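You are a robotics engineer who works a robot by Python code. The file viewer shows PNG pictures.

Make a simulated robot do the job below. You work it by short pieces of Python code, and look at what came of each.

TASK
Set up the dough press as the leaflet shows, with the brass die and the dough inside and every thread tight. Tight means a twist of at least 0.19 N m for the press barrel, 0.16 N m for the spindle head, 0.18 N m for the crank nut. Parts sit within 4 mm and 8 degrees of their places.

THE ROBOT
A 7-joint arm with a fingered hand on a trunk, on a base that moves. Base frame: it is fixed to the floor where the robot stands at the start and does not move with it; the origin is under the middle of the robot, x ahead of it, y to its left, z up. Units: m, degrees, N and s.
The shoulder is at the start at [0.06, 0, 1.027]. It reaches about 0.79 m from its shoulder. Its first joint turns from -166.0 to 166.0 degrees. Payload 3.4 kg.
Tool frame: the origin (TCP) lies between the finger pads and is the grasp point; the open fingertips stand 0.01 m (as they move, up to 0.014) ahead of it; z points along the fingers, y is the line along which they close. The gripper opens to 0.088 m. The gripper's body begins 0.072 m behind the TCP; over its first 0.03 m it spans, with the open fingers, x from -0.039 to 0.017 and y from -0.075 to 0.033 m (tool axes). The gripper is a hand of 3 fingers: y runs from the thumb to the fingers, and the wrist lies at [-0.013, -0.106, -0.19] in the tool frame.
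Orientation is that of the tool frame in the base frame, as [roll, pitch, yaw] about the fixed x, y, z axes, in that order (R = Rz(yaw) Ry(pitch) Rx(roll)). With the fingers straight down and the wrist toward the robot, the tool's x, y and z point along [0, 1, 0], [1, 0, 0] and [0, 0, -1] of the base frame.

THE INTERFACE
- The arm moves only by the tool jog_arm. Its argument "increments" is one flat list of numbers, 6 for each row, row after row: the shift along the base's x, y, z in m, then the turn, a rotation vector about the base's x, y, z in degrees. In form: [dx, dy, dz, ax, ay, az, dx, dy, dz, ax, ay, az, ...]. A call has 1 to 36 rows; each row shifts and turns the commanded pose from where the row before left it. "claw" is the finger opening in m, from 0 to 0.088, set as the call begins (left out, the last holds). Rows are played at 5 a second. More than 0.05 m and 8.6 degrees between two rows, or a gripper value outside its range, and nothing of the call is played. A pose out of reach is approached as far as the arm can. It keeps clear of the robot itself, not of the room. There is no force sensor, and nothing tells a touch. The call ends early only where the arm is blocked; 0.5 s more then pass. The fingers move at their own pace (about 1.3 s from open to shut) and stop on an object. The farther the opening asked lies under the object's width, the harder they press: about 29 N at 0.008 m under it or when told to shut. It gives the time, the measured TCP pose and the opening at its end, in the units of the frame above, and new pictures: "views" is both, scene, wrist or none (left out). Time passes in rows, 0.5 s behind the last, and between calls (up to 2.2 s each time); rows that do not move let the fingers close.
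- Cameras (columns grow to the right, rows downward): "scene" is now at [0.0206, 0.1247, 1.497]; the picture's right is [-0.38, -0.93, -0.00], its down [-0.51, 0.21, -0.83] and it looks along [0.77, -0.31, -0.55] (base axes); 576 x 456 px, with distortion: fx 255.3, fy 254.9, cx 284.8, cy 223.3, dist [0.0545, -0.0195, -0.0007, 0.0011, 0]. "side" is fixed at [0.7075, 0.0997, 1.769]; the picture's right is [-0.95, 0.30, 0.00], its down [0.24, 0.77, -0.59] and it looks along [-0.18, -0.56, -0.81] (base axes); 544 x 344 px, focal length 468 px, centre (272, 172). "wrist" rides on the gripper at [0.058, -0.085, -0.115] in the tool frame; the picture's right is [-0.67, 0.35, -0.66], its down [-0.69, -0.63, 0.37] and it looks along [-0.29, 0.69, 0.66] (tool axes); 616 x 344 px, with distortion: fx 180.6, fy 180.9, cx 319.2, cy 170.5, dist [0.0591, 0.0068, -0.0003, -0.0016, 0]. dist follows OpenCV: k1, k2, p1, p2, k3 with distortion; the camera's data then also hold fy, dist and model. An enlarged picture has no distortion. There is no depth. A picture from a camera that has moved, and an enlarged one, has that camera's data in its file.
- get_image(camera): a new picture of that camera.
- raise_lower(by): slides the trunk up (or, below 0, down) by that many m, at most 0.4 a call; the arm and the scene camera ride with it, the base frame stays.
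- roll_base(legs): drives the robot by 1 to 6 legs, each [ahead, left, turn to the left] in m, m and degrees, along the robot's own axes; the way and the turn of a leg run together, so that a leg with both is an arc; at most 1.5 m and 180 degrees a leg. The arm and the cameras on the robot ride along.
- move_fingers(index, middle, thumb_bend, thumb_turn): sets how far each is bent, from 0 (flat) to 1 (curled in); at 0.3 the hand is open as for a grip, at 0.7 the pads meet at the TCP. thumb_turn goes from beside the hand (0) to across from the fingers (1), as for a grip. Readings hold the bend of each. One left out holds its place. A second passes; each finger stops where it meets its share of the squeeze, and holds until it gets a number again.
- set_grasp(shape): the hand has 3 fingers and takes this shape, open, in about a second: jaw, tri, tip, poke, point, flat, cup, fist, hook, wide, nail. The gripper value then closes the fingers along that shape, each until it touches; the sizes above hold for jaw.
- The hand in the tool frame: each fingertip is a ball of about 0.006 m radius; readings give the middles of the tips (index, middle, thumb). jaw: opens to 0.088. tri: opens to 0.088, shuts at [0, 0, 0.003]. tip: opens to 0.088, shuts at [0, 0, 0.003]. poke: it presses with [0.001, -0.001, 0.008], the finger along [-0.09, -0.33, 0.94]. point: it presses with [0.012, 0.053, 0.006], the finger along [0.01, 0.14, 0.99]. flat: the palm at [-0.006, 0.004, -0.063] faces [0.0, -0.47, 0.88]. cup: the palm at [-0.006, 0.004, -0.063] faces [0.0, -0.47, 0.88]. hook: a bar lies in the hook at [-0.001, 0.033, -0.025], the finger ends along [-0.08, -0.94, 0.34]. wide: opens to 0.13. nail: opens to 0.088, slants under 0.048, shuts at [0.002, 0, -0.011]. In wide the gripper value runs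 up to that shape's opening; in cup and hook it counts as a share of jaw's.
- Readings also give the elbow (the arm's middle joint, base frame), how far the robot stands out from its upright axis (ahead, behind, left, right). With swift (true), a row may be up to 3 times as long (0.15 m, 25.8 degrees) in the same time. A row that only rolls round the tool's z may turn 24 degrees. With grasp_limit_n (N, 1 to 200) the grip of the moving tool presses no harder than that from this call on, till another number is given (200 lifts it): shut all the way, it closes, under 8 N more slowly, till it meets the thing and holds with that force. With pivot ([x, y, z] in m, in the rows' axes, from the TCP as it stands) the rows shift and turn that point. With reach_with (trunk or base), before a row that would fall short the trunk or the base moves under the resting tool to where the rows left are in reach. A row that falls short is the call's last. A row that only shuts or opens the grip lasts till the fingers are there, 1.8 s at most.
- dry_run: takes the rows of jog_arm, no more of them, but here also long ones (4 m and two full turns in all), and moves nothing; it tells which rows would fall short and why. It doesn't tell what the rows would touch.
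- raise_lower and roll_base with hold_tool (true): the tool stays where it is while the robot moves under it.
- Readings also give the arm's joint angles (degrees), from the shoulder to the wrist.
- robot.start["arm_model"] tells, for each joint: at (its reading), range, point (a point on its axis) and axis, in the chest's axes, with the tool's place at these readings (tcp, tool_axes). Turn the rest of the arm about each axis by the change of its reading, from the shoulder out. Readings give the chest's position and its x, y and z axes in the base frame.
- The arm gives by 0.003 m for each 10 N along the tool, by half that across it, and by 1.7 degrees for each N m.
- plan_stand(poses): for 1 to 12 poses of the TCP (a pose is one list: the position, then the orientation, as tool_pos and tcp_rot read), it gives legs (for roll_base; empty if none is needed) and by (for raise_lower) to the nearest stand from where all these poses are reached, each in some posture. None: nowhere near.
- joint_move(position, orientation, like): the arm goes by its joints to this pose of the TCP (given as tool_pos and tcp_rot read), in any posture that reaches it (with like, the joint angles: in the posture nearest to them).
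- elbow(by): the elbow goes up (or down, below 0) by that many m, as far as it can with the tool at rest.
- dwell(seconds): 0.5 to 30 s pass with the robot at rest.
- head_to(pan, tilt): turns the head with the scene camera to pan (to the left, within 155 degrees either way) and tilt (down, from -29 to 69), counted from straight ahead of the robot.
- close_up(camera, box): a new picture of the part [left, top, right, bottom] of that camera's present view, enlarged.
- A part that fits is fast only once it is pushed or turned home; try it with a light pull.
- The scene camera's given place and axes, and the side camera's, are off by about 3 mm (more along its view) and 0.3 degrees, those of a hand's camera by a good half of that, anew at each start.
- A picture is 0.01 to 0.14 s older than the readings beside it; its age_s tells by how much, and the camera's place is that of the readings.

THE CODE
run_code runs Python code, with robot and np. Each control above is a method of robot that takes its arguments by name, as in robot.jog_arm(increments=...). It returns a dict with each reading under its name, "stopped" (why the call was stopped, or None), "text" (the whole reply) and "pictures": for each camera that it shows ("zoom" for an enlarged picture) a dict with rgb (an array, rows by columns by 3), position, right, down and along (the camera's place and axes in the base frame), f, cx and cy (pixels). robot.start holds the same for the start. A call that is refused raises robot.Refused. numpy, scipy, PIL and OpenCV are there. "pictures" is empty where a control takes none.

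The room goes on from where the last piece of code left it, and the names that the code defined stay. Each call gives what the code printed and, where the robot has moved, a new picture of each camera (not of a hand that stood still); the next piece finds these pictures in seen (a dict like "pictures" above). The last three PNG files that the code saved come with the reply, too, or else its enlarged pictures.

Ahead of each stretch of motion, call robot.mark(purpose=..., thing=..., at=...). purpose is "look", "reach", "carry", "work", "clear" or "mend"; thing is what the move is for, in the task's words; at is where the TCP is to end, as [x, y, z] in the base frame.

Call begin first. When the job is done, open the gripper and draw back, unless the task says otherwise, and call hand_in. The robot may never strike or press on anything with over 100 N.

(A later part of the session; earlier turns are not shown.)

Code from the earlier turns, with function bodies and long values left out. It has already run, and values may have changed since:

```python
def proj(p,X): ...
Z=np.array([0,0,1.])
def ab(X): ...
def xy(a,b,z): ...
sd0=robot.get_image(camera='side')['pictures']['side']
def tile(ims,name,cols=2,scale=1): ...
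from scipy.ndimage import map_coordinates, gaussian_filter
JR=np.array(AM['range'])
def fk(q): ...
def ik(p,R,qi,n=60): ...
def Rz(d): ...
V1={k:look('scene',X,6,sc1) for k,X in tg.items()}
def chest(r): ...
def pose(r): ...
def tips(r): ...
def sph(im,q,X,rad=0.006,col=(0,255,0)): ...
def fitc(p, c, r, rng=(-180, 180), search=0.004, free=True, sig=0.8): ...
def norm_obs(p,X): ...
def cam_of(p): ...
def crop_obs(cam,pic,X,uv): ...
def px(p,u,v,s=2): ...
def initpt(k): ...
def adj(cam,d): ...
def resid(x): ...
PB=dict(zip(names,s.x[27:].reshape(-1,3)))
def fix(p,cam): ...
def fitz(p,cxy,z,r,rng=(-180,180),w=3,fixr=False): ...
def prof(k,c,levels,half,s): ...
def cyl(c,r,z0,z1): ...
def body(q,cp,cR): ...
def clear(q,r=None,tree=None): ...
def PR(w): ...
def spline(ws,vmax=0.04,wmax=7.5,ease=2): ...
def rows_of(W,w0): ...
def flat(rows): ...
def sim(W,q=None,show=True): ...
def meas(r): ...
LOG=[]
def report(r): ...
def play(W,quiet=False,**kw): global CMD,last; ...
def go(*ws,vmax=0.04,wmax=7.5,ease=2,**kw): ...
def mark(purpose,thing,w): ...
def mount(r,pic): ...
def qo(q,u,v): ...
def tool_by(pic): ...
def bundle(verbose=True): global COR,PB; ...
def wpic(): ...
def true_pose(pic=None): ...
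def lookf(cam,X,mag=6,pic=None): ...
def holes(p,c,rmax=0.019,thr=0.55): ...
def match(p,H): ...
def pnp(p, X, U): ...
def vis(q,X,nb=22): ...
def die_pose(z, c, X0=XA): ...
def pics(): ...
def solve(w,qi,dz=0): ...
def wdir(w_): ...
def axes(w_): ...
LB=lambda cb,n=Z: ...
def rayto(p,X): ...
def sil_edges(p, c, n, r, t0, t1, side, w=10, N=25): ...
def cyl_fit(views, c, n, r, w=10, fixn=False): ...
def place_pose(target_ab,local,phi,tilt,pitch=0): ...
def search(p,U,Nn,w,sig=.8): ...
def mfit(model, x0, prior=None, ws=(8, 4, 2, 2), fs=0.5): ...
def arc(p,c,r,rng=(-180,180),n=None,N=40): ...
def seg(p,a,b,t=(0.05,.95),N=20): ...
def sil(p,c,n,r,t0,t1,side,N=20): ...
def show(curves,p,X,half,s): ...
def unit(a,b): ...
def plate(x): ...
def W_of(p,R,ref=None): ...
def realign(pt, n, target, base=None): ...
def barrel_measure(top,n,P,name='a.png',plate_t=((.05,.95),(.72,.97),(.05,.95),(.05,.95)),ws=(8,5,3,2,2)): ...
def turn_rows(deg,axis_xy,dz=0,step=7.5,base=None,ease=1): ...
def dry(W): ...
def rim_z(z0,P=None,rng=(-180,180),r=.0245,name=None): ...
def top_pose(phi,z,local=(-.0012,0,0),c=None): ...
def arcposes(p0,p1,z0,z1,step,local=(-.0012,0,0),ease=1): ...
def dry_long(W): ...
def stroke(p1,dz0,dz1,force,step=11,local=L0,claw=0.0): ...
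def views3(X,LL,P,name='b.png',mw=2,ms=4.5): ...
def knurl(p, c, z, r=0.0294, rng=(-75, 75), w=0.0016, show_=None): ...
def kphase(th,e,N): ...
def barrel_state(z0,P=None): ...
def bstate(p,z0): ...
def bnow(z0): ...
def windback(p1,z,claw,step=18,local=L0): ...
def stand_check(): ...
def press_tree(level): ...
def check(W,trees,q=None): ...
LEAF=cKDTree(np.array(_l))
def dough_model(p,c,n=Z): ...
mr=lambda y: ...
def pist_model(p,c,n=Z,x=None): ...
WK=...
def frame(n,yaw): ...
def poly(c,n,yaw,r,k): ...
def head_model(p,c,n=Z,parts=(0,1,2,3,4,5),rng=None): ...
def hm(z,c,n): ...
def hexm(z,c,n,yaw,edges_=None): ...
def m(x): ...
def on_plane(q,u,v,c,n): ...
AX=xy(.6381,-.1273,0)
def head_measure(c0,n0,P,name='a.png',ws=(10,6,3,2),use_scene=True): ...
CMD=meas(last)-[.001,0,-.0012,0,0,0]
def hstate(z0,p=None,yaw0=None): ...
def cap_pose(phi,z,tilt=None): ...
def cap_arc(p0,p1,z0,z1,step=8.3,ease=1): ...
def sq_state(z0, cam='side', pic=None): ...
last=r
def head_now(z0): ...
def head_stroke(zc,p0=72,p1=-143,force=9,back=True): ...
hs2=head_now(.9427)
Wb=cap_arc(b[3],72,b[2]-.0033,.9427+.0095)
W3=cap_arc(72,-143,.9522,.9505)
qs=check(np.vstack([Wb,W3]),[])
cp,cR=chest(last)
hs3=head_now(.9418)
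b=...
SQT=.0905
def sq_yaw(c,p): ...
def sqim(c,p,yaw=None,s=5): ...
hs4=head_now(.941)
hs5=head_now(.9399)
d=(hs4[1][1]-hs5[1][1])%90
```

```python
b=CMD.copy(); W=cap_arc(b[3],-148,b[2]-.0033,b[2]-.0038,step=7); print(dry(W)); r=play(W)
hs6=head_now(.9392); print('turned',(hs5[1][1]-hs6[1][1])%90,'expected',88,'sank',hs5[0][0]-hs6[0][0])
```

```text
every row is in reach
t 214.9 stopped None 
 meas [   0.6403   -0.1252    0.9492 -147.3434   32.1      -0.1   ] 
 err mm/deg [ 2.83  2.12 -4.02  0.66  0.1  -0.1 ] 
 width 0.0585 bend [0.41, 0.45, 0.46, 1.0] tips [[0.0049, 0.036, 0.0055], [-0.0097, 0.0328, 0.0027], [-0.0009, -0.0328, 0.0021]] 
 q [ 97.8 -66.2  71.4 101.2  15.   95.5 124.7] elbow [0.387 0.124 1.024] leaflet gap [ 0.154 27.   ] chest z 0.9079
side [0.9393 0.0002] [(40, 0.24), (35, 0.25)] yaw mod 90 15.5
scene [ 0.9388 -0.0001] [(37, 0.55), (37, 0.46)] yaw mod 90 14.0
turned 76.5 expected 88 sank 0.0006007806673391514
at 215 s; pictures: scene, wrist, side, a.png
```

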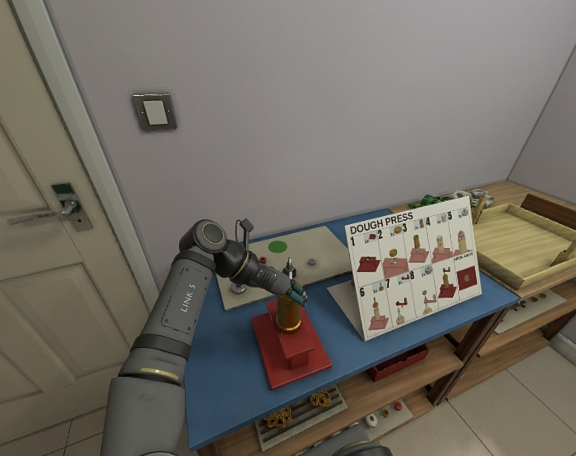

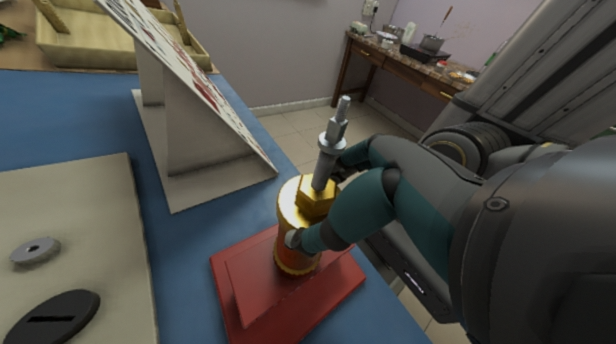

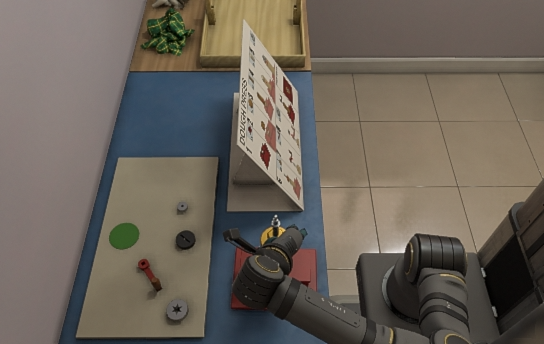

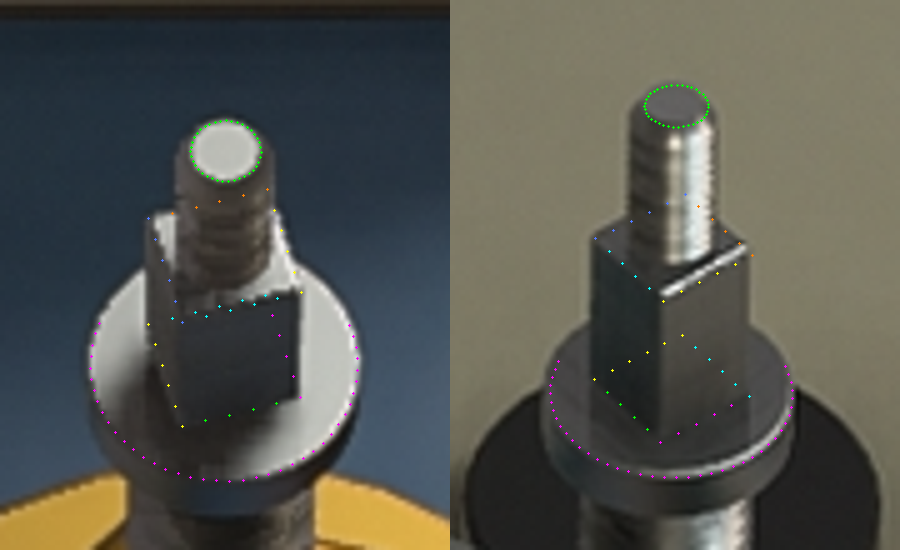

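```python
b=CMD.copy(); W=np.vstack([[b,b],cap_arc(b[3],-25,b[2]-.0033,.9392+.0115)]); mark('work','spindle head',W[-1]); r=play(W,claw=0.080); tp0=true_pose(); print(tp0)
hs7=head_now(.9392); bs0=bnow(.9476)[0]; print(bs0)
b=CMD.copy(); W=np.vstack([[b,b],cap_arc(b[3],-53,b[2]-.0033,b[2]-.0033,step=4.5)]); r=play(W,claw=0.0,grasp_limit_n=20); print(true_pose())
hs8=head_now(.9392); print(bnow(.9476)[0],stand_check())
P=pics(); zw,zs,z3=views3(np.r_[AX[:2],.97],[(np.r_[AX[:2],.9392+.0152],.0289)],P,mw=2,ms=4)
```

```text
t 221.1 stopped None 
 meas [  0.639   -0.129    0.9509 -24.6434  31.6      0.    ] 
 err mm/deg [ 0.62 -1.24 -3.14  0.36 -0.4   0.  ] 
 width 0.078 bend [0.34, 0.34, 0.35, 0.98] tips [[0.0052, 0.0458, 0.0027], [-0.01, 0.0457, 0.0035], [-0.0001, -0.0454, 0.0025]] 
 q [100.7  88.1 135.9 136.8 -78.4  78.4  78.3] elbow [ 0.3   -0.357  0.942] leaflet gap [ 0.126 25.   ] chest z 0.9087
[  0.6391  -0.1287   0.9516 -24.6054  31.7339   0.0361]
side [0.9391 0.0001] [(40, 0.25), (38, 0.25)] yaw mod 90 16.5
scene [0.9391 0.    ] [(38, 0.53), (36, 0.49)] yaw mod 90 15.0
(array([ 0.9476, -0.0004]), [(60, 0.01)], (np.float64(1.476582222234247), np.float64(0.2647507201182475)))
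t 224.6 stopped None 
 meas [  0.6394  -0.1296   0.9538 -52.4434  32.2     -0.    ] 
 err mm/deg [ 1.27 -1.66 -0.28  0.56  0.2   0.  ] 
 width 0.0413 bend [0.51, 0.49, 0.55, 0.94] tips [[0.0061, 0.0269, 0.0032], [-0.0107, 0.0291, 0.0037], [0.0087, -0.029, 0.0017]] 
 q [103.2  71.2 140.1 141.  -82.5  83.8 113.8] elbow [ 0.284 -0.335  1.018] leaflet gap [ 0.116 25.   ] chest z 0.9088
[  0.6382  -0.1294   0.956  -52.5532  32.3361   0.1007]
side [0.9391 0.0001] [(40, 0.25), (35, 0.26)] yaw mod 90 9.5
scene [ 0.9388 -0.0001] [(38, 0.5), (35, 0.55)] yaw mod 90 8.0
(array([ 0.9476, -0.0004]), [(60, 0.01)], (np.float64(1.4755556700108505), np.float64(0.2648454734863623))) (array([ 0.1466, -0.0828]), np.float64(-0.0699945299840938), [(40, 0.02), (20, 0.08), (6, 0.36)])
at 225 s; pictures: scene, wrist, side, a.png, b.png
```

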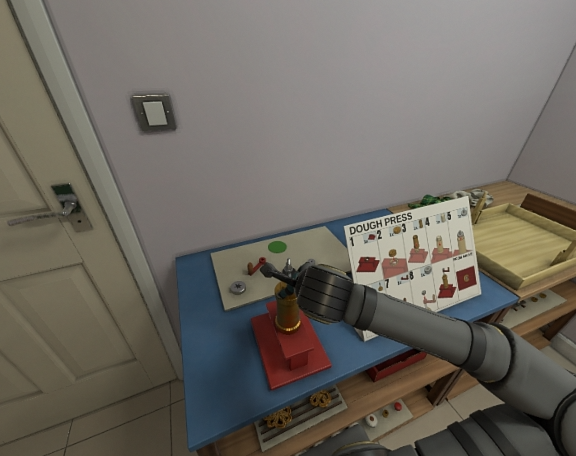

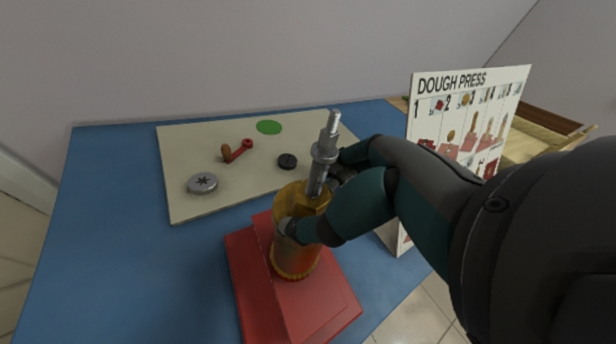

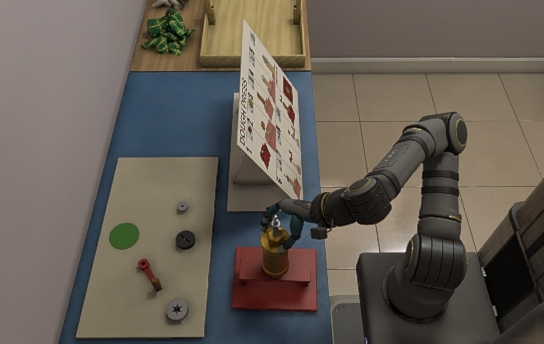

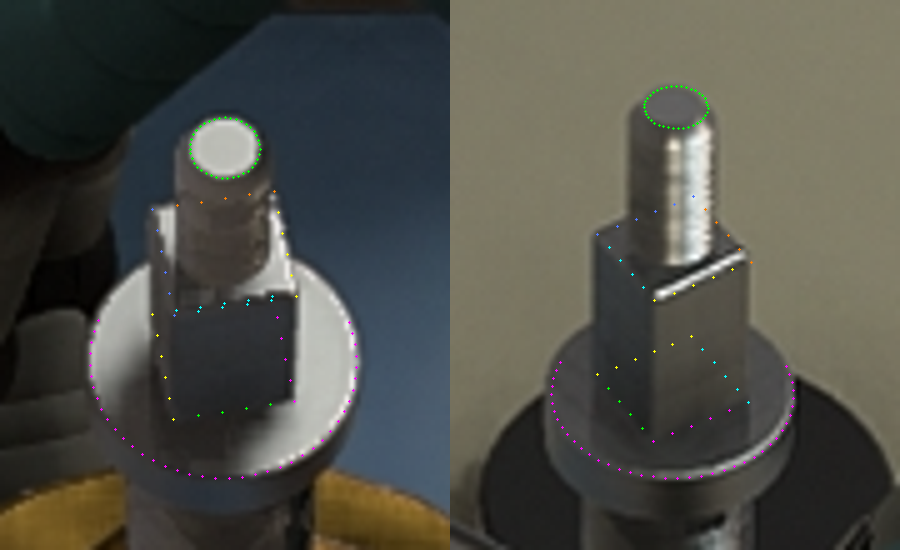

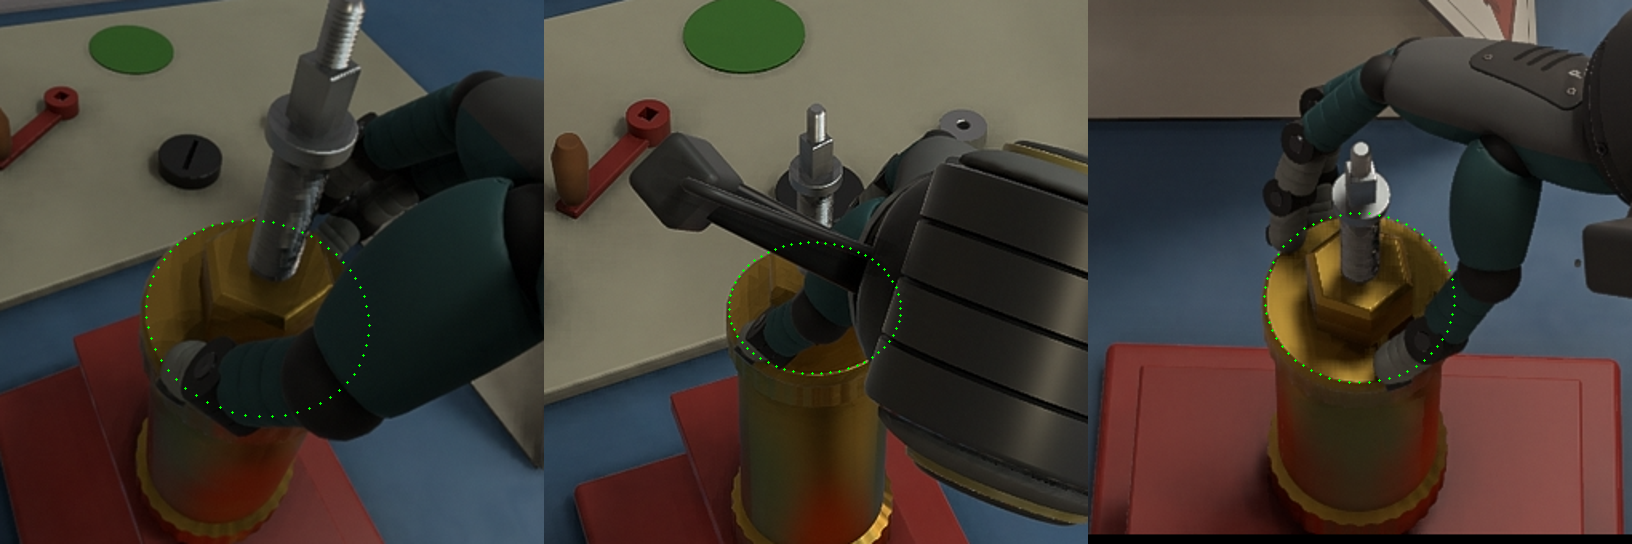

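```python
mark('clear','spindle head',CMD+[0,0,.14,0,0,0])
r=play([CMD,CMD],claw=0.080); print(true_pose())
hs9=head_now(.9391)
KS=lookf('side',xy(.92,-.13,.785),6,sd0); KC=fix(V1['crank'],'scene'); KW=fix(WK['crank'],'wrist')
def crank_model(p,c,n,yaw,x=None,parts=None):
    x=KP if x is None else x; e1,e2=frame(n,yaw); L=[]
    L.append(arc(p,c,x[0],n=n)); Q=[c+x[1]*(i*e1+j*e2) for i,j in((1,1),(1,-1),(-1,-1),(-1,1))]
    L+=[seg(p,Q[i],Q[(i+1)%4],(.15,.85),8) for i in range(4)]
    L+=[seg(p,c-n*x[2]+e1*.016+e2*x[3]*j,c-n*x[2]+e1*.05+e2*x[3]*j) for j in(1,-1)]
    L.append(arc(p,c+e1*x[4]+n*x[5],x[6],n=n))
    L+=[sil(p,c+e1*x[4],n,x[7],.008,.022,j,10) for j in(1,-1)]
    return L if parts is None else [L[i] for i in parts]
m=lambda x:crank_model(KS,x[:3],Z,x[3]*1000,x[4:])+crank_model(KC,x[:3],Z,x[3]*1000,x[4:])
x,info=mfit(m,[*PB['crank'],.127,.012,.0043,.008,.006,.067,.0335,.006,.0095],ws=(5,3,2,2)); print(ab(x[:3]),x[3:],info); KP=x[4:].copy(); K0=x[:4].copy()
tile([show(m(x),z,xy(.92,-.13,.79),h,s) for z,h,s in ((KS,(150,160),2.5),(KC,(94,100),4))],'b.png')
```

```text
t 226.5 stopped None 
 meas [  0.6392  -0.1283   0.9515 -52.9434  31.8      0.1   ] 
 err mm/deg [ 1.07 -0.36 -2.58  0.06 -0.2   0.1 ] 
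 width 0.0797 bend [0.33, 0.34, 0.33, 0.97] tips [[0.0046, 0.0461, 0.0027], [-0.0092, 0.0461, 0.003], [0.0003, -0.0471, 0.0022]] 
 q [103.1  70.8 139.8 141.2 -82.5  83.9 114.3] elbow [ 0.289 -0.337  1.019] leaflet gap [ 0.116 25.   ] chest z 0.9087
[  0.6382  -0.1296   0.953  -52.9636  31.8936   0.1929]
side [0.9391 0.0001] [(40, 0.26), (35, 0.26)] yaw mod 90 9.5
scene [0.939 0.   ] [(37, 0.55), (35, 0.56)] yaw mod 90 9.0
[ 0.939  -0.1573  0.7845] [0.1267 0.0119 0.0043 0.0122 0.0071 0.0664 0.032  0.0059 0.009 ] [(40, 0.2), (8, 0.02), (8, 0.06), (8, 0.01), (8, 0.52), (19, 0.21), (15, 0.3), (37, 0.26), (9, 0.39), (10, 0.42), (39, 0.24), (8, 0.14), (8, 0.0), (8, 0.0), (8, 0.26), (20, 0.04), (2, 1.37), (37, 0.5), (10, 0.38), (10, 0.26)]
at 227 s; pictures: scene, wrist, side, a.png, b.png
```

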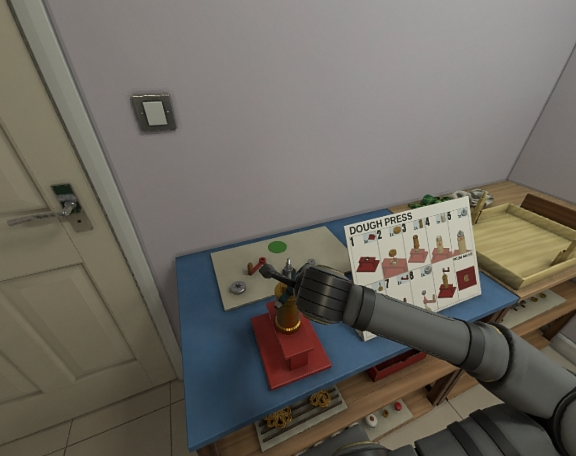

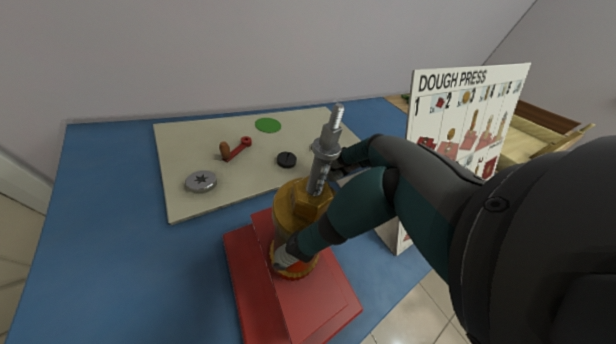

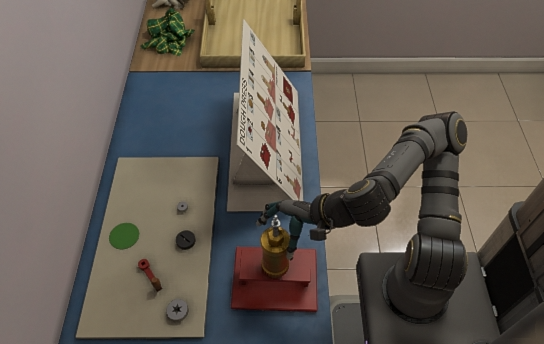

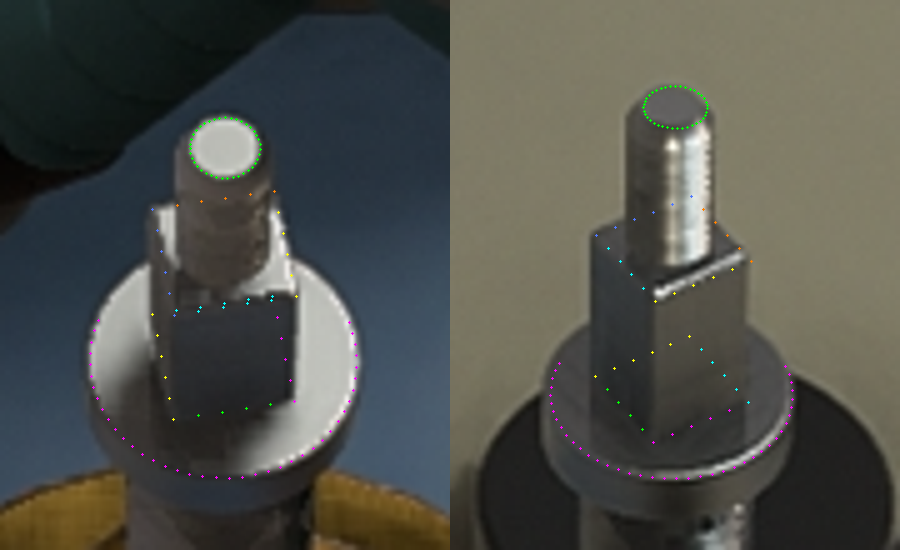

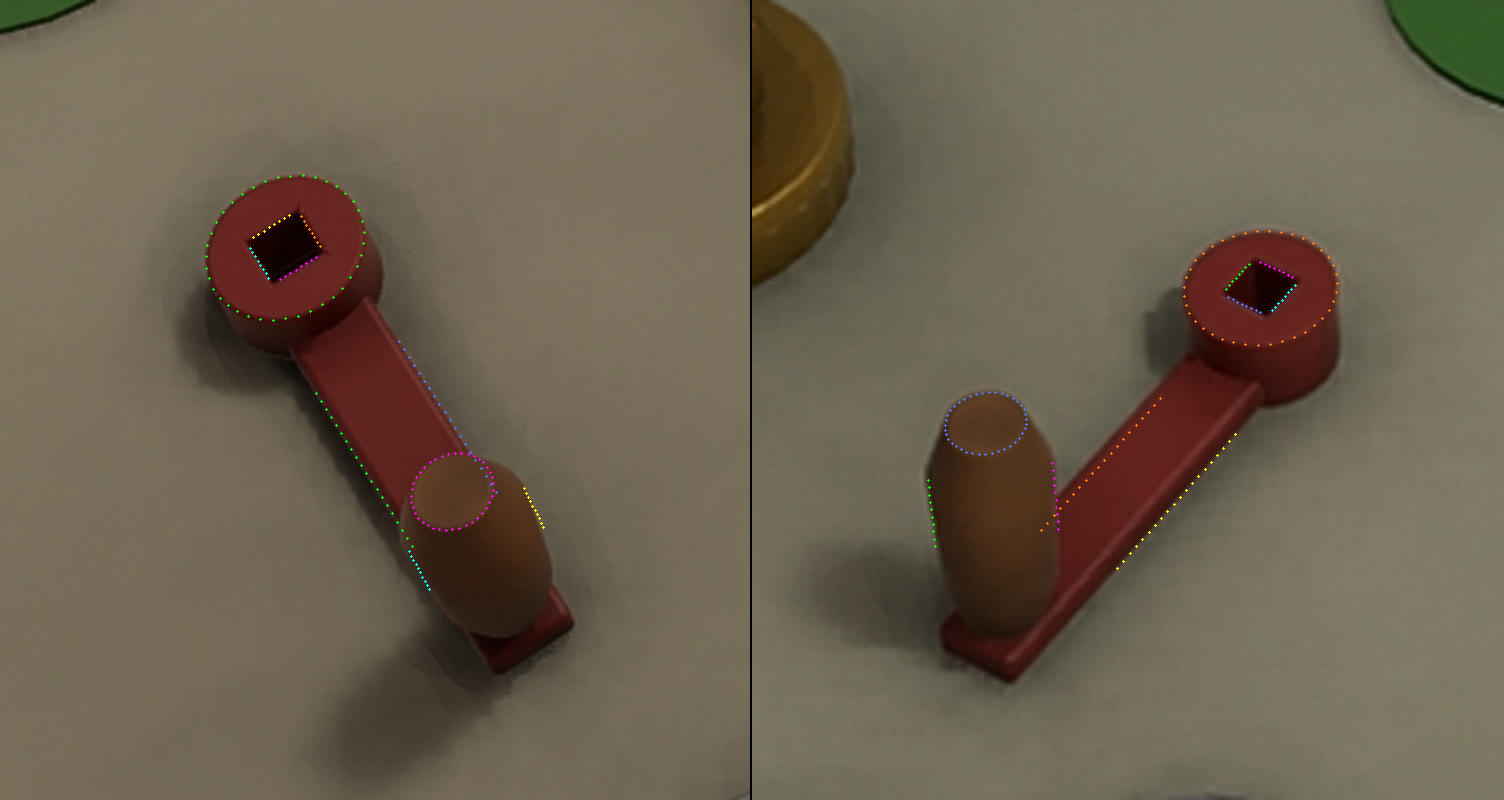

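```python
import inspect
print(CMD, meas(last))
P=pics()
print(P.keys())
```

```text
[  0.6381  -0.1279   0.9541 -53.      32.       0.    ] [  0.6392  -0.1283   0.9515 -52.9434  31.8      0.1   ]
dict_keys(['scene', 'side', 'wrist'])
at 227 s; pictures: none, as the robot has not moved
```

```python
from PIL import Image
Image.fromarray(P['scene']['rgb']).resize((1152,912),Image.LANCZOS).save('a.png')
Image.fromarray(P['side']['rgb']).resize((1088,688),Image.LANCZOS).save('b.png')
```

```text
at 227 s; pictures: a.png, b.png
```

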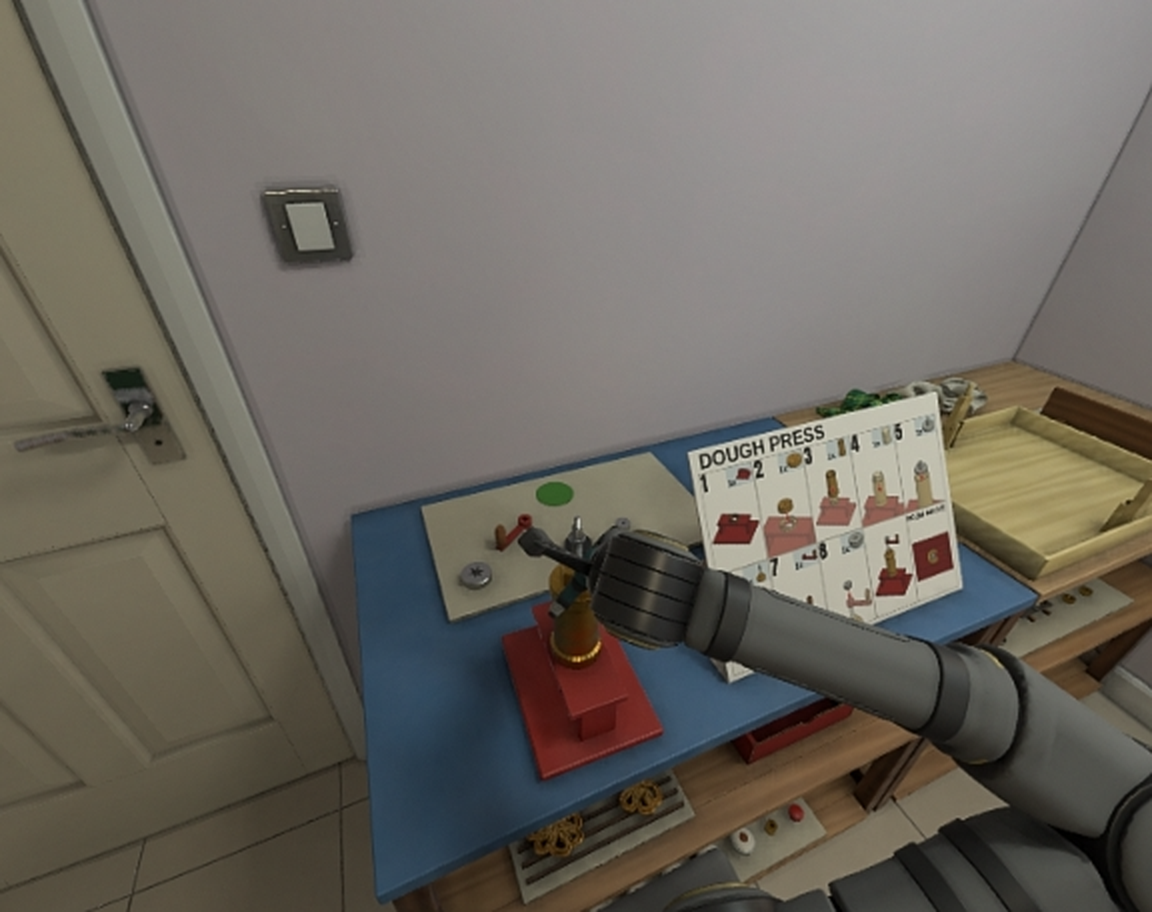

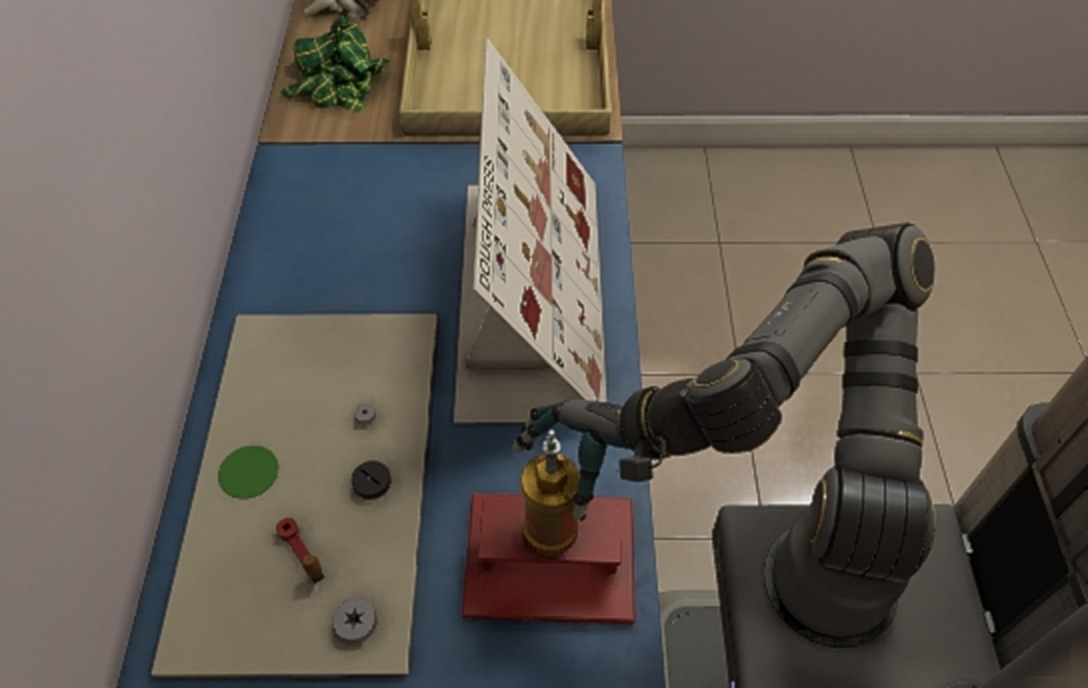

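```python
import copy
real_last=last; real_CMD=CMD.copy()
def hypo(dz,db,da=0):
    r={k:v for k,v in real_last.items() if k!='pictures'}; r=copy.deepcopy(r)
    r['chest position']=list(np.array(r['chest position'])+xy(da,db,dz)); return r
PT=press_tree(1)
def simrep(W,q,r,label=''):
    cp,cR=chest(r); qs=[];es=[]
    for w in W:
        p,R=PR(w); q,e=ik(cR.T@(p-cp),cR.T@R,q); qs.append(q);es.append(e)
    L=[];D=[]
    for i,x in enumerate(qs):
        C,rad=body(x,cp,cR); d=LEAF.query(C)[0]-rad; L.append((round(float(d.min()),3),int(d.argmin()),i)); d=PT.query(C[:23])[0]-rad[:23]; D.append((round(float(d.min()),3),int(d.argmin()),i))
    print(label,len(W),'q',qs[-1].round(0),'err',round(max(es),4),'leaf',min(L),'press',min(D),'elbow',ab(cR@fk(qs[-1])[2][3]+cp).round(2),'margin',np.min([np.minimum(x-JR[:,0],JR[:,1]-x) for x in qs],0).round(0))
    return qs
for dz in (0.14,0.18):
  for db in (0,-.05,-.09):
    r=hypo(dz,db); w0=real_CMD+[0,db,dz,0,0,0]; q=np.array(real_last['joint angles'])
    print('dz',dz,'db',db)
    W=spline([w0,[.75,-.17,w0[2]-.02,-15,15,0],[.92,-.158,.88,37,0,0],[.939,-.157,.782,37,0,0]]); qs=simrep(W,q,r,' crank')
    W2=spline([W[-1],[.93,-.157,.88,40,0,0],[.76,-.14,1.07,80,0,0],[.638,-.127,1.07,99,0,0],[.638,-.127,1.03,99,0,0]]); qs=simrep(W2,qs[-1],r,' place')
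    W3=spline([W2[-1],[.638,-.127,1.08,99,0,0],[.78,-.2,1.05,30,0,0],[.867,-.31,.88,-50,0,0],[.867,-.311,.78,-50,0,0]]); qs=simrep(W3,qs[-1],r,' nut')
```

```text
dz 0.14 db 0
 crank 19 q [ 34. 102. 101.  38. -82.  57. -41.] err 0.0 leaf (0.017, 11, 15) press (0.038, 6, 18) elbow [ 0.55 -0.22  1.  ] margin [61. 16.  8.  7. 80. 32. 61.]
 place 16 q [ 71.  96. 124. 104. -52. 105. -52.] err 0.0 leaf (0.022, 11, 2) press (0.043, 6, 0) elbow [ 0.43 -0.34  1.04] margin [ 93.  17.  19.  38.  82.   8. 120.]
 nut 27 q [  56.   88.   73.   75. -121.   64.   82.] err 0.0 leaf (0.0, 12, 26) press (0.075, 21, 0) elbow [ 0.49 -0.3   1.05] margin [90. 24. 19. 45. 43.  8. 90.]
dz 0.14 db -0.05
 crank 19 q [ 34. 102.  96.  46. -84.  53. -32.] err 0.0 leaf (-0.003, 7, 18) press (0.073, 6, 18) elbow [ 0.55 -0.26  1.  ] margin [62. 16.  8.  7. 80. 32. 60.]
 place 16 q [ 67.  93. 123. 108. -52.  98. -46.] err 0.0 leaf (-0.001, 7, 0) press (0.063, 21, 15) elbow [ 0.45 -0.38  1.05] margin [ 97.  18.  21.  39.  80.  14. 126.]
 nut 27 q [  51.   83.   69.   80. -118.   66.   91.] err 0.0 leaf (-0.012, 12, 26) press (0.075, 21, 0) elbow [ 0.51 -0.33  1.07] margin [92. 26. 20. 41. 46. 14. 81.]
dz 0.14 db -0.09
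 crank 19 q [ 31. 100.  92.  49. -84.  50. -25.] err 0.0 leaf (-0.018, 10, 16) press (0.095, 7, 18) elbow [ 0.56 -0.29  1.  ] margin [62. 18.  8.  7. 80. 32. 60.]
 place 16 q [ 63.  91. 121. 109. -52.  93. -42.] err 0.0 leaf (-0.017, 9, 0) press (0.063, 21, 15) elbow [ 0.47 -0.41  1.06] margin [101.  19.  22.  38.  80.  19. 130.]
 nut 27 q [  46.   79.   65.   82. -115.   66.   97.] err 0.0 leaf (-0.019, 12, 26) press (0.075, 21, 0) elbow [ 0.52 -0.36  1.08] margin [95. 28. 22. 39. 49. 19. 75.]
dz 0.18 db 0
 crank 19 q [ 30. 106. 101.  30. -81.  54. -48.] err 0.0 leaf (0.02, 11, 15) press (0.036, 6, 18) elbow [ 0.56 -0.2   1.03] margin [61. 12.  8.  7. 79. 32. 61.]
 place 16 q [ 74.  99. 119. 108. -56. 101. -55.] err 0.0 leaf (0.026, 11, 2) press (0.043, 6, 0) elbow [ 0.42 -0.34  1.06] margin [ 90.  13.  24.  31.  82.  11. 117.]
 nut 27 q [  55.   93.   72.   72. -127.   62.   83.] err 0.0 leaf (0.002, 12, 26) press (0.075, 21, 0) elbow [ 0.5  -0.29  1.06] margin [88. 20. 24. 40. 37. 11. 89.]
dz 0.18 db -0.05
 crank 19 q [ 31. 105.  95.  40. -83.  50. -36.] err 0.0 leaf (0.002, 10, 16) press (0.07, 7, 18) elbow [ 0.55 -0.25  1.02] margin [62. 13.  8.  7. 79. 32. 60.]
 place 16 q [ 70.  97. 117. 112. -55.  95. -49.] err 0.0 leaf (0.004, 10, 1) press (0.063, 21, 15) elbow [ 0.44 -0.38  1.07] margin [ 94.  14.  26.  35.  81.  18. 123.]
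 nut 27 q [  50.   89.   67.   77. -124.   64.   92.] err 0.0 leaf (-0.01, 12, 26) press (0.075, 21, 0) elbow [ 0.51 -0.33  1.08] margin [90. 23. 25. 36. 40. 18. 80.]
dz 0.18 db -0.09
 crank 19 q [ 29. 104.  92.  44. -84.  47. -29.] err 0.0 leaf (-0.013, 10, 16) press (0.092, 7, 18) elbow [ 0.56 -0.28  1.03] margin [62. 14.  8.  7. 78. 32. 60.]
 place 16 q [ 66.  94. 116. 114. -56.  90. -45.] err 0.0 leaf (-0.012, 10, 1) press (0.063, 21, 15) elbow [ 0.46 -0.42  1.08] margin [ 98.  15.  27.  33.  80.  23. 127.]
 nut 27 q [  45.   85.   63.   79. -120.   65.   98.] err 0.0 leaf (-0.018, 12, 26) press (0.075, 21, 0) elbow [ 0.53 -0.35  1.1 ] margin [93. 25. 26. 35. 44. 23. 74.]
at 227 s; pictures: none, as the robot has not moved
```

```python
print(len(LOG))
for i in range(1,len(LOG)):
    (w0,r0),(w1,r1)=LOG[i-1],LOG[i]
    if np.linalg.norm(w1[:3]-w0[:3])<0.06: continue
    if np.linalg.norm(np.array(r0['chest position'])-r1['chest position'])>.01: continue
    cp,cR=chest(r1); q=np.array(r0['joint angles'])
    for w in spline([w0,w1]):
        p,R=PR(w); q,e=ik(cR.T@(p-cp),cR.T@R,q)
    el=ab(cR@fk(q)[2][3]+cp); er=ab(cR@fk(np.array(r1['joint angles']))[2][3]+cp)
    print(i,np.round(w1,2),'\n    sim',q.round(0),'real',np.round(r1['joint angles']),'elbow diff',(er-el).round(3),er.round(2))
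```

```text
58
1 [  0.89  -0.38   0.78 -78.     0.     0.  ] 
    sim [ 21.  77.   6.  34. -46.  56.  80.] real [ 20.  78.   6.  31. -44.  57.  78.] elbow diff [ 0.001  0.001 -0.006] [ 0.57 -0.19  1.05]
3 [  0.64  -0.13   0.88 -78.     0.     0.  ] 
    sim [ -8.   6.   6. 132. -48.  55. 125.] real [ -4.   6.  10. 132. -48.  56. 125.] elbow diff [ 0.002 -0.001 -0.   ] [ 0.38 -0.09  1.28]
6 [  1.    -0.37   0.85  17.5  -58.     0.  ] 
    sim [ 17.  75.   3.  39. -88.  14.  22.] real [ 18.  76.   5.  38. -87.  15.  19.] elbow diff [ 0.    -0.001 -0.002] [ 0.57 -0.18  1.06]
8 [  0.63  -0.13   0.95  -9.5  -58.     0.  ] 
    sim [-20.   5.  12. 137. -75.  71.  70.] real [-16.   5.  15. 137. -75.  71.  70.] elbow diff [ 0.002 -0.001 -0.   ] [ 0.37 -0.07  1.28]
25 [   0.82   -0.35    0.86 -103.      0.      4.  ] 
    sim [ 32.  59.  31.  57. -61.  78. 107.] real [ 31.  59.  29.  56. -60.  78. 107.] elbow diff [ 0.002  0.003 -0.002] [ 0.54 -0.21  1.13]
28 [  0.64  -0.13   1.01 -15.     0.     0.  ] 
    sim [ 24. -29.  16. 137.   6.  35.   4.] real [ 26. -29.  18. 136.   7.  34.   4.] elbow diff [0.003 0.003 0.001] [ 0.24 -0.05  1.27]
31 [  0.83  -0.11   0.8  -45.     0.     0.  ] 
    sim [142. -50. 140.  97.  -6.  20.  66.] real [ 22.  50.  37.  96. -88.  51. 110.] elbow diff [ 0.025 -0.178  0.   ] [ 0.53 -0.16  1.17]
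33 [  0.64  -0.13   0.98 -15.     0.     0.  ] 
    sim [ 23. -27.  16. 141.   4.  28.   7.] real [ 35. -29.  26. 141.  16.  29.  -4.] elbow diff [ 0.007  0.025 -0.003] [ 0.25 -0.03  1.27]
37 [  1.01  -0.08   0.84 -18.47  10.    -4.  ] 
    sim [ 15.  77.  51.  39. -74.  40.  50.] real [ 11.  76.  40.  35. -61.  38.  46.] elbow diff [0.002 0.013 0.001] [ 0.58 -0.13  1.06]
40 [ 0.64 -0.13  1.03  4.03 10.   -4.  ] 
    sim [132.  49. 132. 136. -37.  41.  18.] real [128.  51. 131. 136. -41.  43.  22.] elbow diff [ 0.007 -0.01  -0.005] [ 0.23 -0.26  1.21]
at 227 s; pictures: none, as the robot has not moved
```

```python
def swivel(q,steps,sg):
    x0,R0,_,_=fk(q); out=[]; prev=None
    for k in range(steps):
        x,Rx,P_,A_=fk(q); J=np.vstack([np.cross(A_,x-P_).T,0.2*A_.T]); nv=np.linalg.svd(J)[2][-1]
        if prev is None: nv*=sg*np.sign(nv[2])
        elif nv@prev<0: nv=-nv
        prev=nv; q,e=ik(x0,R0,np.clip(q+nv*12,JR[:,0],JR[:,1]))
        if e>1e-3: break
        out.append(q)
    return out
def rep(q,r):
    cp,cR=chest(r); C,rad=body(q,cp,cR); d=LEAF.query(C)[0]-rad; d2=PT.query(C[:23])[0]-rad[:23]
    return f"{q.round(0)} elbow {ab(cR@fk(q)[2][3]+cp).round(2)} leaf {d.min():.3f}/{d.argmin()} press {d2.min():.3f}/{d2.argmin()}"
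for dz in (.14,.2):
    r=hypo(dz,0); cp,cR=chest(r)
    for name,w,q in (('crank',[.939,-.157,.782,37,0,0],[34,102,101,38,-82,57,-41]),('nut-50',[.867,-.311,.78,-50,0,0],[56,88,73,75,-121,64,82]),('nut-90',[.867,-.311,.78,-90,0,0],[56,88,73,75,-121,64,122])):
        p,R=PR(w); q,e=ik(cR.T@(p-cp),cR.T@R,np.array(q,float)); print(dz,name,e)
        for x in [q]+swivel(q,10,-1): print('   ',rep(x,r))
```

```text
0.14 crank 6.296176800826602e-07
    [ 34. 102. 101.  38. -82.  57. -41.] elbow [ 0.55 -0.22  1.  ] leaf 0.025/7 press 0.038/6
    [ 35.  99.  93.  38. -74.  54. -42.] elbow [ 0.55 -0.22  1.01] leaf 0.025/7 press 0.043/6
    [ 35.  97.  85.  38. -66.  52. -43.] elbow [ 0.55 -0.22  1.02] leaf 0.027/7 press 0.048/6
    [ 34.  94.  78.  38. -57.  50. -45.] elbow [ 0.55 -0.22  1.02] leaf 0.028/10 press 0.052/6
    [ 33.  91.  70.  38. -48.  48. -46.] elbow [ 0.56 -0.22  1.03] leaf 0.029/10 press 0.051/6
    [ 32.  89.  63.  38. -40.  47. -49.] elbow [ 0.56 -0.21  1.04] leaf 0.031/10 press 0.047/6
    [ 31.  86.  56.  38. -31.  45. -51.] elbow [ 0.56 -0.21  1.05] leaf 0.034/10 press 0.043/6
    [ 29.  84.  49.  38. -22.  44. -54.] elbow [ 0.56 -0.21  1.05] leaf 0.038/10 press 0.039/6
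    [ 28.  83.  42.  38. -13.  44. -57.] elbow [ 0.56 -0.2   1.06] leaf 0.042/10 press 0.033/6
    [ 26.  81.  35.  38.  -4.  43. -60.] elbow [ 0.57 -0.19  1.06] leaf 0.046/11 press 0.028/6
    [ 23.  80.  28.  38.   5.  43. -63.] elbow [ 0.57 -0.19  1.07] leaf 0.051/11 press 0.022/6
0.14 nut-50 4.943580883606292e-08
    [  56.   88.   73.   75. -121.   64.   82.] elbow [ 0.49 -0.3   1.05] leaf 0.000/12 press 0.090/13
    [  54.   82.   66.   75. -115.   60.   85.] elbow [ 0.5  -0.29  1.07] leaf 0.004/12 press 0.092/13
    [  51.   77.   59.   75. -109.   55.   87.] elbow [ 0.5  -0.28  1.09] leaf 0.009/12 press 0.092/13
    [  48.   72.   52.   75. -103.   51.   88.] elbow [ 0.51 -0.27  1.11] leaf 0.013/13 press 0.093/13
    [ 44.  68.  44.  75. -97.  46.  90.] elbow [ 0.52 -0.26  1.12] leaf 0.018/13 press 0.089/11
    [ 40.  65.  37.  75. -91.  42.  90.] elbow [ 0.52 -0.24  1.13] leaf 0.023/13 press 0.082/10
    [ 36.  62.  29.  75. -85.  38.  90.] elbow [ 0.53 -0.23  1.14] leaf 0.028/13 press 0.074/10
    [ 31.  60.  22.  75. -78.  34.  89.] elbow [ 0.54 -0.21  1.15] leaf 0.034/13 press 0.066/7
    [ 26.  59.  14.  75. -71.  30.  87.] elbow [ 0.54 -0.2   1.15] leaf 0.040/13 press 0.058/7
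    [ 22.  58.   7.  75. -64.  27.  84.] elbow [ 0.55 -0.18  1.16] leaf 0.045/14 press 0.050/7
    [ 17.  58.   1.  75. -56.  25.  81.] elbow [ 0.55 -0.17  1.16] leaf 0.049/14 press 0.043/7
0.14 nut-90 8.763565513000178e-06
    [  36.   89.   69.   48. -111.   84.  107.] elbow [ 0.55 -0.23  1.04] leaf 0.036/10 press 0.056/6
    [  34.   86.   61.   48. -104.   81.  108.] elbow [ 0.55 -0.22  1.05] leaf 0.040/10 press 0.051/6
    [ 32.  83.  53.  48. -96.  78. 109.] elbow [ 0.56 -0.22  1.06] leaf 0.045/10 press 0.045/6
    [ 30.  80.  46.  48. -88.  75. 109.] elbow [ 0.56 -0.21  1.07] leaf 0.050/10 press 0.038/6
    [ 27.  77.  38.  48. -80.  72. 108.] elbow [ 0.56 -0.2   1.08] leaf 0.057/10 press 0.031/6
    [ 24.  75.  30.  48. -73.  69. 108.] elbow [ 0.56 -0.19  1.09] leaf 0.064/11 press 0.025/6
    [ 21.  74.  22.  48. -65.  66. 106.] elbow [ 0.57 -0.18  1.09] leaf 0.070/11 press 0.018/6
    [ 17.  73.  14.  48. -57.  64. 105.] elbow [ 0.57 -0.17  1.09] leaf 0.077/11 press 0.011/6
    [ 14.  72.   6.  48. -49.  61. 103.] elbow [ 0.57 -0.16  1.1 ] leaf 0.084/11 press 0.005/6
    [ 11.  72.  -2.  48. -41.  59. 101.] elbow [ 0.57 -0.15  1.1 ] leaf 0.091/12 press -0.001/6
    [  7.  72.  -9.  48. -33.  58.  98.] elbow [ 0.58 -0.14  1.1 ] leaf 0.096/12 press -0.007/6
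0.2 crank 6.5511964059451275e-06
    [ 26. 107. 103.  22. -79.  53. -53.] elbow [ 0.56 -0.18  1.04] leaf 0.049/10 press 0.020/6
    [ 26. 105.  95.  22. -71.  52. -54.] elbow [ 0.56 -0.18  1.04] leaf 0.048/10 press 0.021/6
    [ 26. 104.  87.  22. -62.  51. -54.] elbow [ 0.56 -0.18  1.05] leaf 0.047/10 press 0.021/6
    [ 26. 102.  79.  22. -53.  49. -55.] elbow [ 0.56 -0.18  1.05] leaf 0.048/10 press 0.021/6
    [ 25. 100.  71.  22. -45.  48. -57.] elbow [ 0.56 -0.18  1.05] leaf 0.048/10 press 0.020/6
    [ 25.  99.  64.  22. -36.  47. -58.] elbow [ 0.57 -0.18  1.05] leaf 0.049/11 press 0.018/6
    [ 24.  97.  56.  22. -27.  47. -60.] elbow [ 0.57 -0.18  1.06] leaf 0.050/11 press 0.016/6
    [ 23.  96.  48.  22. -18.  46. -61.] elbow [ 0.57 -0.18  1.06] leaf 0.052/11 press 0.014/6
    [ 22.  95.  41.  22.  -9.  46. -63.] elbow [ 0.57 -0.17  1.06] leaf 0.054/11 press 0.012/6
    [ 20.  94.  33.  22.   0.  46. -65.] elbow [ 0.57 -0.17  1.06] leaf 0.057/11 press 0.009/6
    [ 19.  93.  26.  22.   9.  46. -67.] elbow [ 0.57 -0.17  1.06] leaf 0.060/11 press 0.006/6
0.2 nut-50 1.2300876830805547e-06
    [  53.   94.   69.   70. -126.   59.   85.] elbow [ 0.5  -0.29  1.08] leaf 0.005/12 press 0.092/13
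    [  51.   89.   62.   70. -120.   55.   88.] elbow [ 0.51 -0.28  1.1 ] leaf 0.008/12 press 0.094/13
    [  48.   84.   54.   70. -114.   51.   91.] elbow [ 0.52 -0.28  1.12] leaf 0.011/13 press 0.095/13
    [  45.   80.   47.   70. -108.   47.   93.] elbow [ 0.52 -0.26  1.13] leaf 0.015/13 press 0.094/11
    [  41.   76.   39.   70. -102.   42.   94.] elbow [ 0.53 -0.25  1.15] leaf 0.019/13 press 0.089/11
    [ 36.  73.  32.  70. -96.  38.  95.] elbow [ 0.54 -0.24  1.16] leaf 0.025/13 press 0.083/10
    [ 32.  71.  24.  70. -89.  34.  96.] elbow [ 0.55 -0.22  1.17] leaf 0.031/13 press 0.077/10
    [ 27.  69.  17.  70. -82.  30.  95.] elbow [ 0.55 -0.21  1.17] leaf 0.037/13 press 0.070/7
    [ 23.  68.  10.  70. -75.  26.  94.] elbow [ 0.56 -0.19  1.17] leaf 0.043/13 press 0.063/7
    [ 18.  68.   3.  70. -67.  23.  91.] elbow [ 0.56 -0.18  1.18] leaf 0.047/14 press 0.056/7
    [ 15.  68.  -3.  70. -59.  21.  87.] elbow [ 0.57 -0.17  1.18] leaf 0.051/14 press 0.050/7
0.2 nut-90 2.8895855173748575e-06
    [  31.   97.   67.   39. -113.   78.  107.] elbow [ 0.56 -0.21  1.07] leaf 0.047/10 press 0.039/6
    [  30.   94.   59.   39. -105.   76.  108.] elbow [ 0.56 -0.2   1.07] leaf 0.050/10 press 0.036/6
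    [ 28.  91.  51.  39. -97.  73. 109.] elbow [ 0.56 -0.2   1.08] leaf 0.054/10 press 0.033/6
    [ 26.  89.  43.  39. -89.  71. 109.] elbow [ 0.57 -0.19  1.09] leaf 0.059/10 press 0.029/6
    [ 24.  87.  35.  39. -81.  68. 108.] elbow [ 0.57 -0.19  1.09] leaf 0.064/11 press 0.025/6
    [ 21.  86.  27.  39. -73.  66. 108.] elbow [ 0.57 -0.18  1.1 ] leaf 0.069/11 press 0.021/6
    [ 18.  84.  19.  39. -65.  63. 107.] elbow [ 0.57 -0.17  1.1 ] leaf 0.075/11 press 0.017/6
    [ 16.  84.  12.  39. -56.  61. 105.] elbow [ 0.58 -0.16  1.1 ] leaf 0.081/11 press 0.012/6
    [ 13.  83.   4.  39. -48.  59. 104.] elbow [ 0.58 -0.15  1.11] leaf 0.087/11 press 0.008/6
    [ 10.  83.  -4.  39. -40.  58. 102.] elbow [ 0.58 -0.15  1.11] leaf 0.092/12 press 0.004/6
    [  7.  84. -11.  39. -31.  56. 100.] elbow [ 0.58 -0.14  1.1 ] leaf 0.097/27 press -0.000/6
at 227 s; pictures: none, as the robot has not moved
```

```python
mark('clear','spindle head',CMD+[0,0,.14,0,0,0])
r=robot.raise_lower(by=0.14); last=r; CMD=CMD+[0,0,.14,0,0,0]; report(r)
```

```text
t 228.8 stopped None 
 meas [  0.6389  -0.1286   1.0902 -52.9434  31.8      0.1   ] 
 err mm/deg [ 0.74 -0.67 -3.88  0.06 -0.2   0.1 ] 
 width 0.0797 bend [0.33, 0.34, 0.33, 0.97] tips [[0.0046, 0.0461, 0.0027], [-0.0092, 0.0461, 0.003], [0.0003, -0.0471, 0.0022]] 
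 q [102.8  70.9 139.9 141.  -82.5  84.3 114.3] elbow [ 0.293 -0.334  1.156] leaflet gap [ 0.15 27.  ] chest z 1.0461
at 229 s; pictures: scene, wrist, side
```

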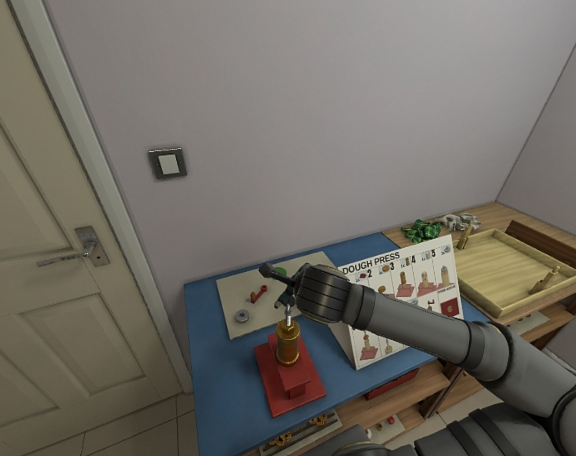

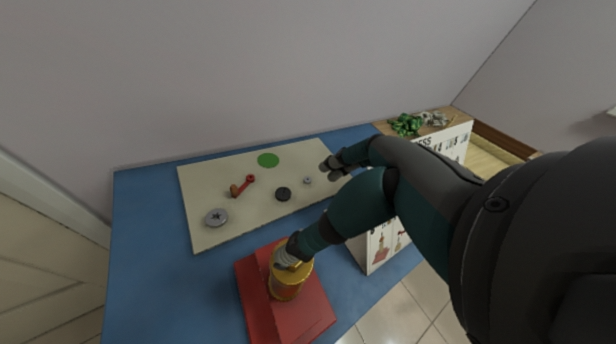

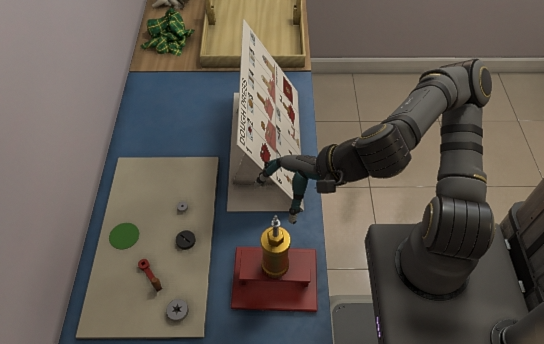

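```python
CMD=meas(last)-np.array([.001,0,-.0012,0,0,0]); CMD[3:]=[-53,32,0]; print(CMD)
H=head_now(0.9391)
print(stand_check()); print(bnow(.9476)[0])
print('K0',K0,'KP',KP)
P=pics()
ck=xy(.939,-.1573,.7845)
zs=[lookf('side',ck+xy(-.02,.025,0),6,P['side']),lookf('scene',ck+xy(-.02,.025,0),6,P['scene'])]
tile([show(crank_model(z,ck,Z,126.7),z,ck+xy(-.02,.025,0.01),(160,130),2) for z in zs],'b.png')
```

```text
[  0.6379  -0.1286   1.0914 -53.      32.       0.    ]
side [0.9392 0.0001] [(40, 0.26), (32, 0.25)] yaw mod 90 9.0
scene [ 0.9394 -0.0003] [(29, 0.42), (37, 0.65)] yaw mod 90 11.5
(array([-0.9712, -0.0371]), np.float64(-0.03271384954398309), [(38, 0.04), (11, 0.11), (18, 0.65)])
(array([ 0.9476, -0.0004]), [(60, 0.01)], (np.float64(1.5217040335062226), np.float64(0.2604000718772887)))
K0 [ 0.8486 -0.4317  0.7845  0.1267] KP [0.0119 0.0043 0.0122 0.0071 0.0664 0.032  0.0059 0.009 ]
at 229 s; pictures: a.png, b.png
```

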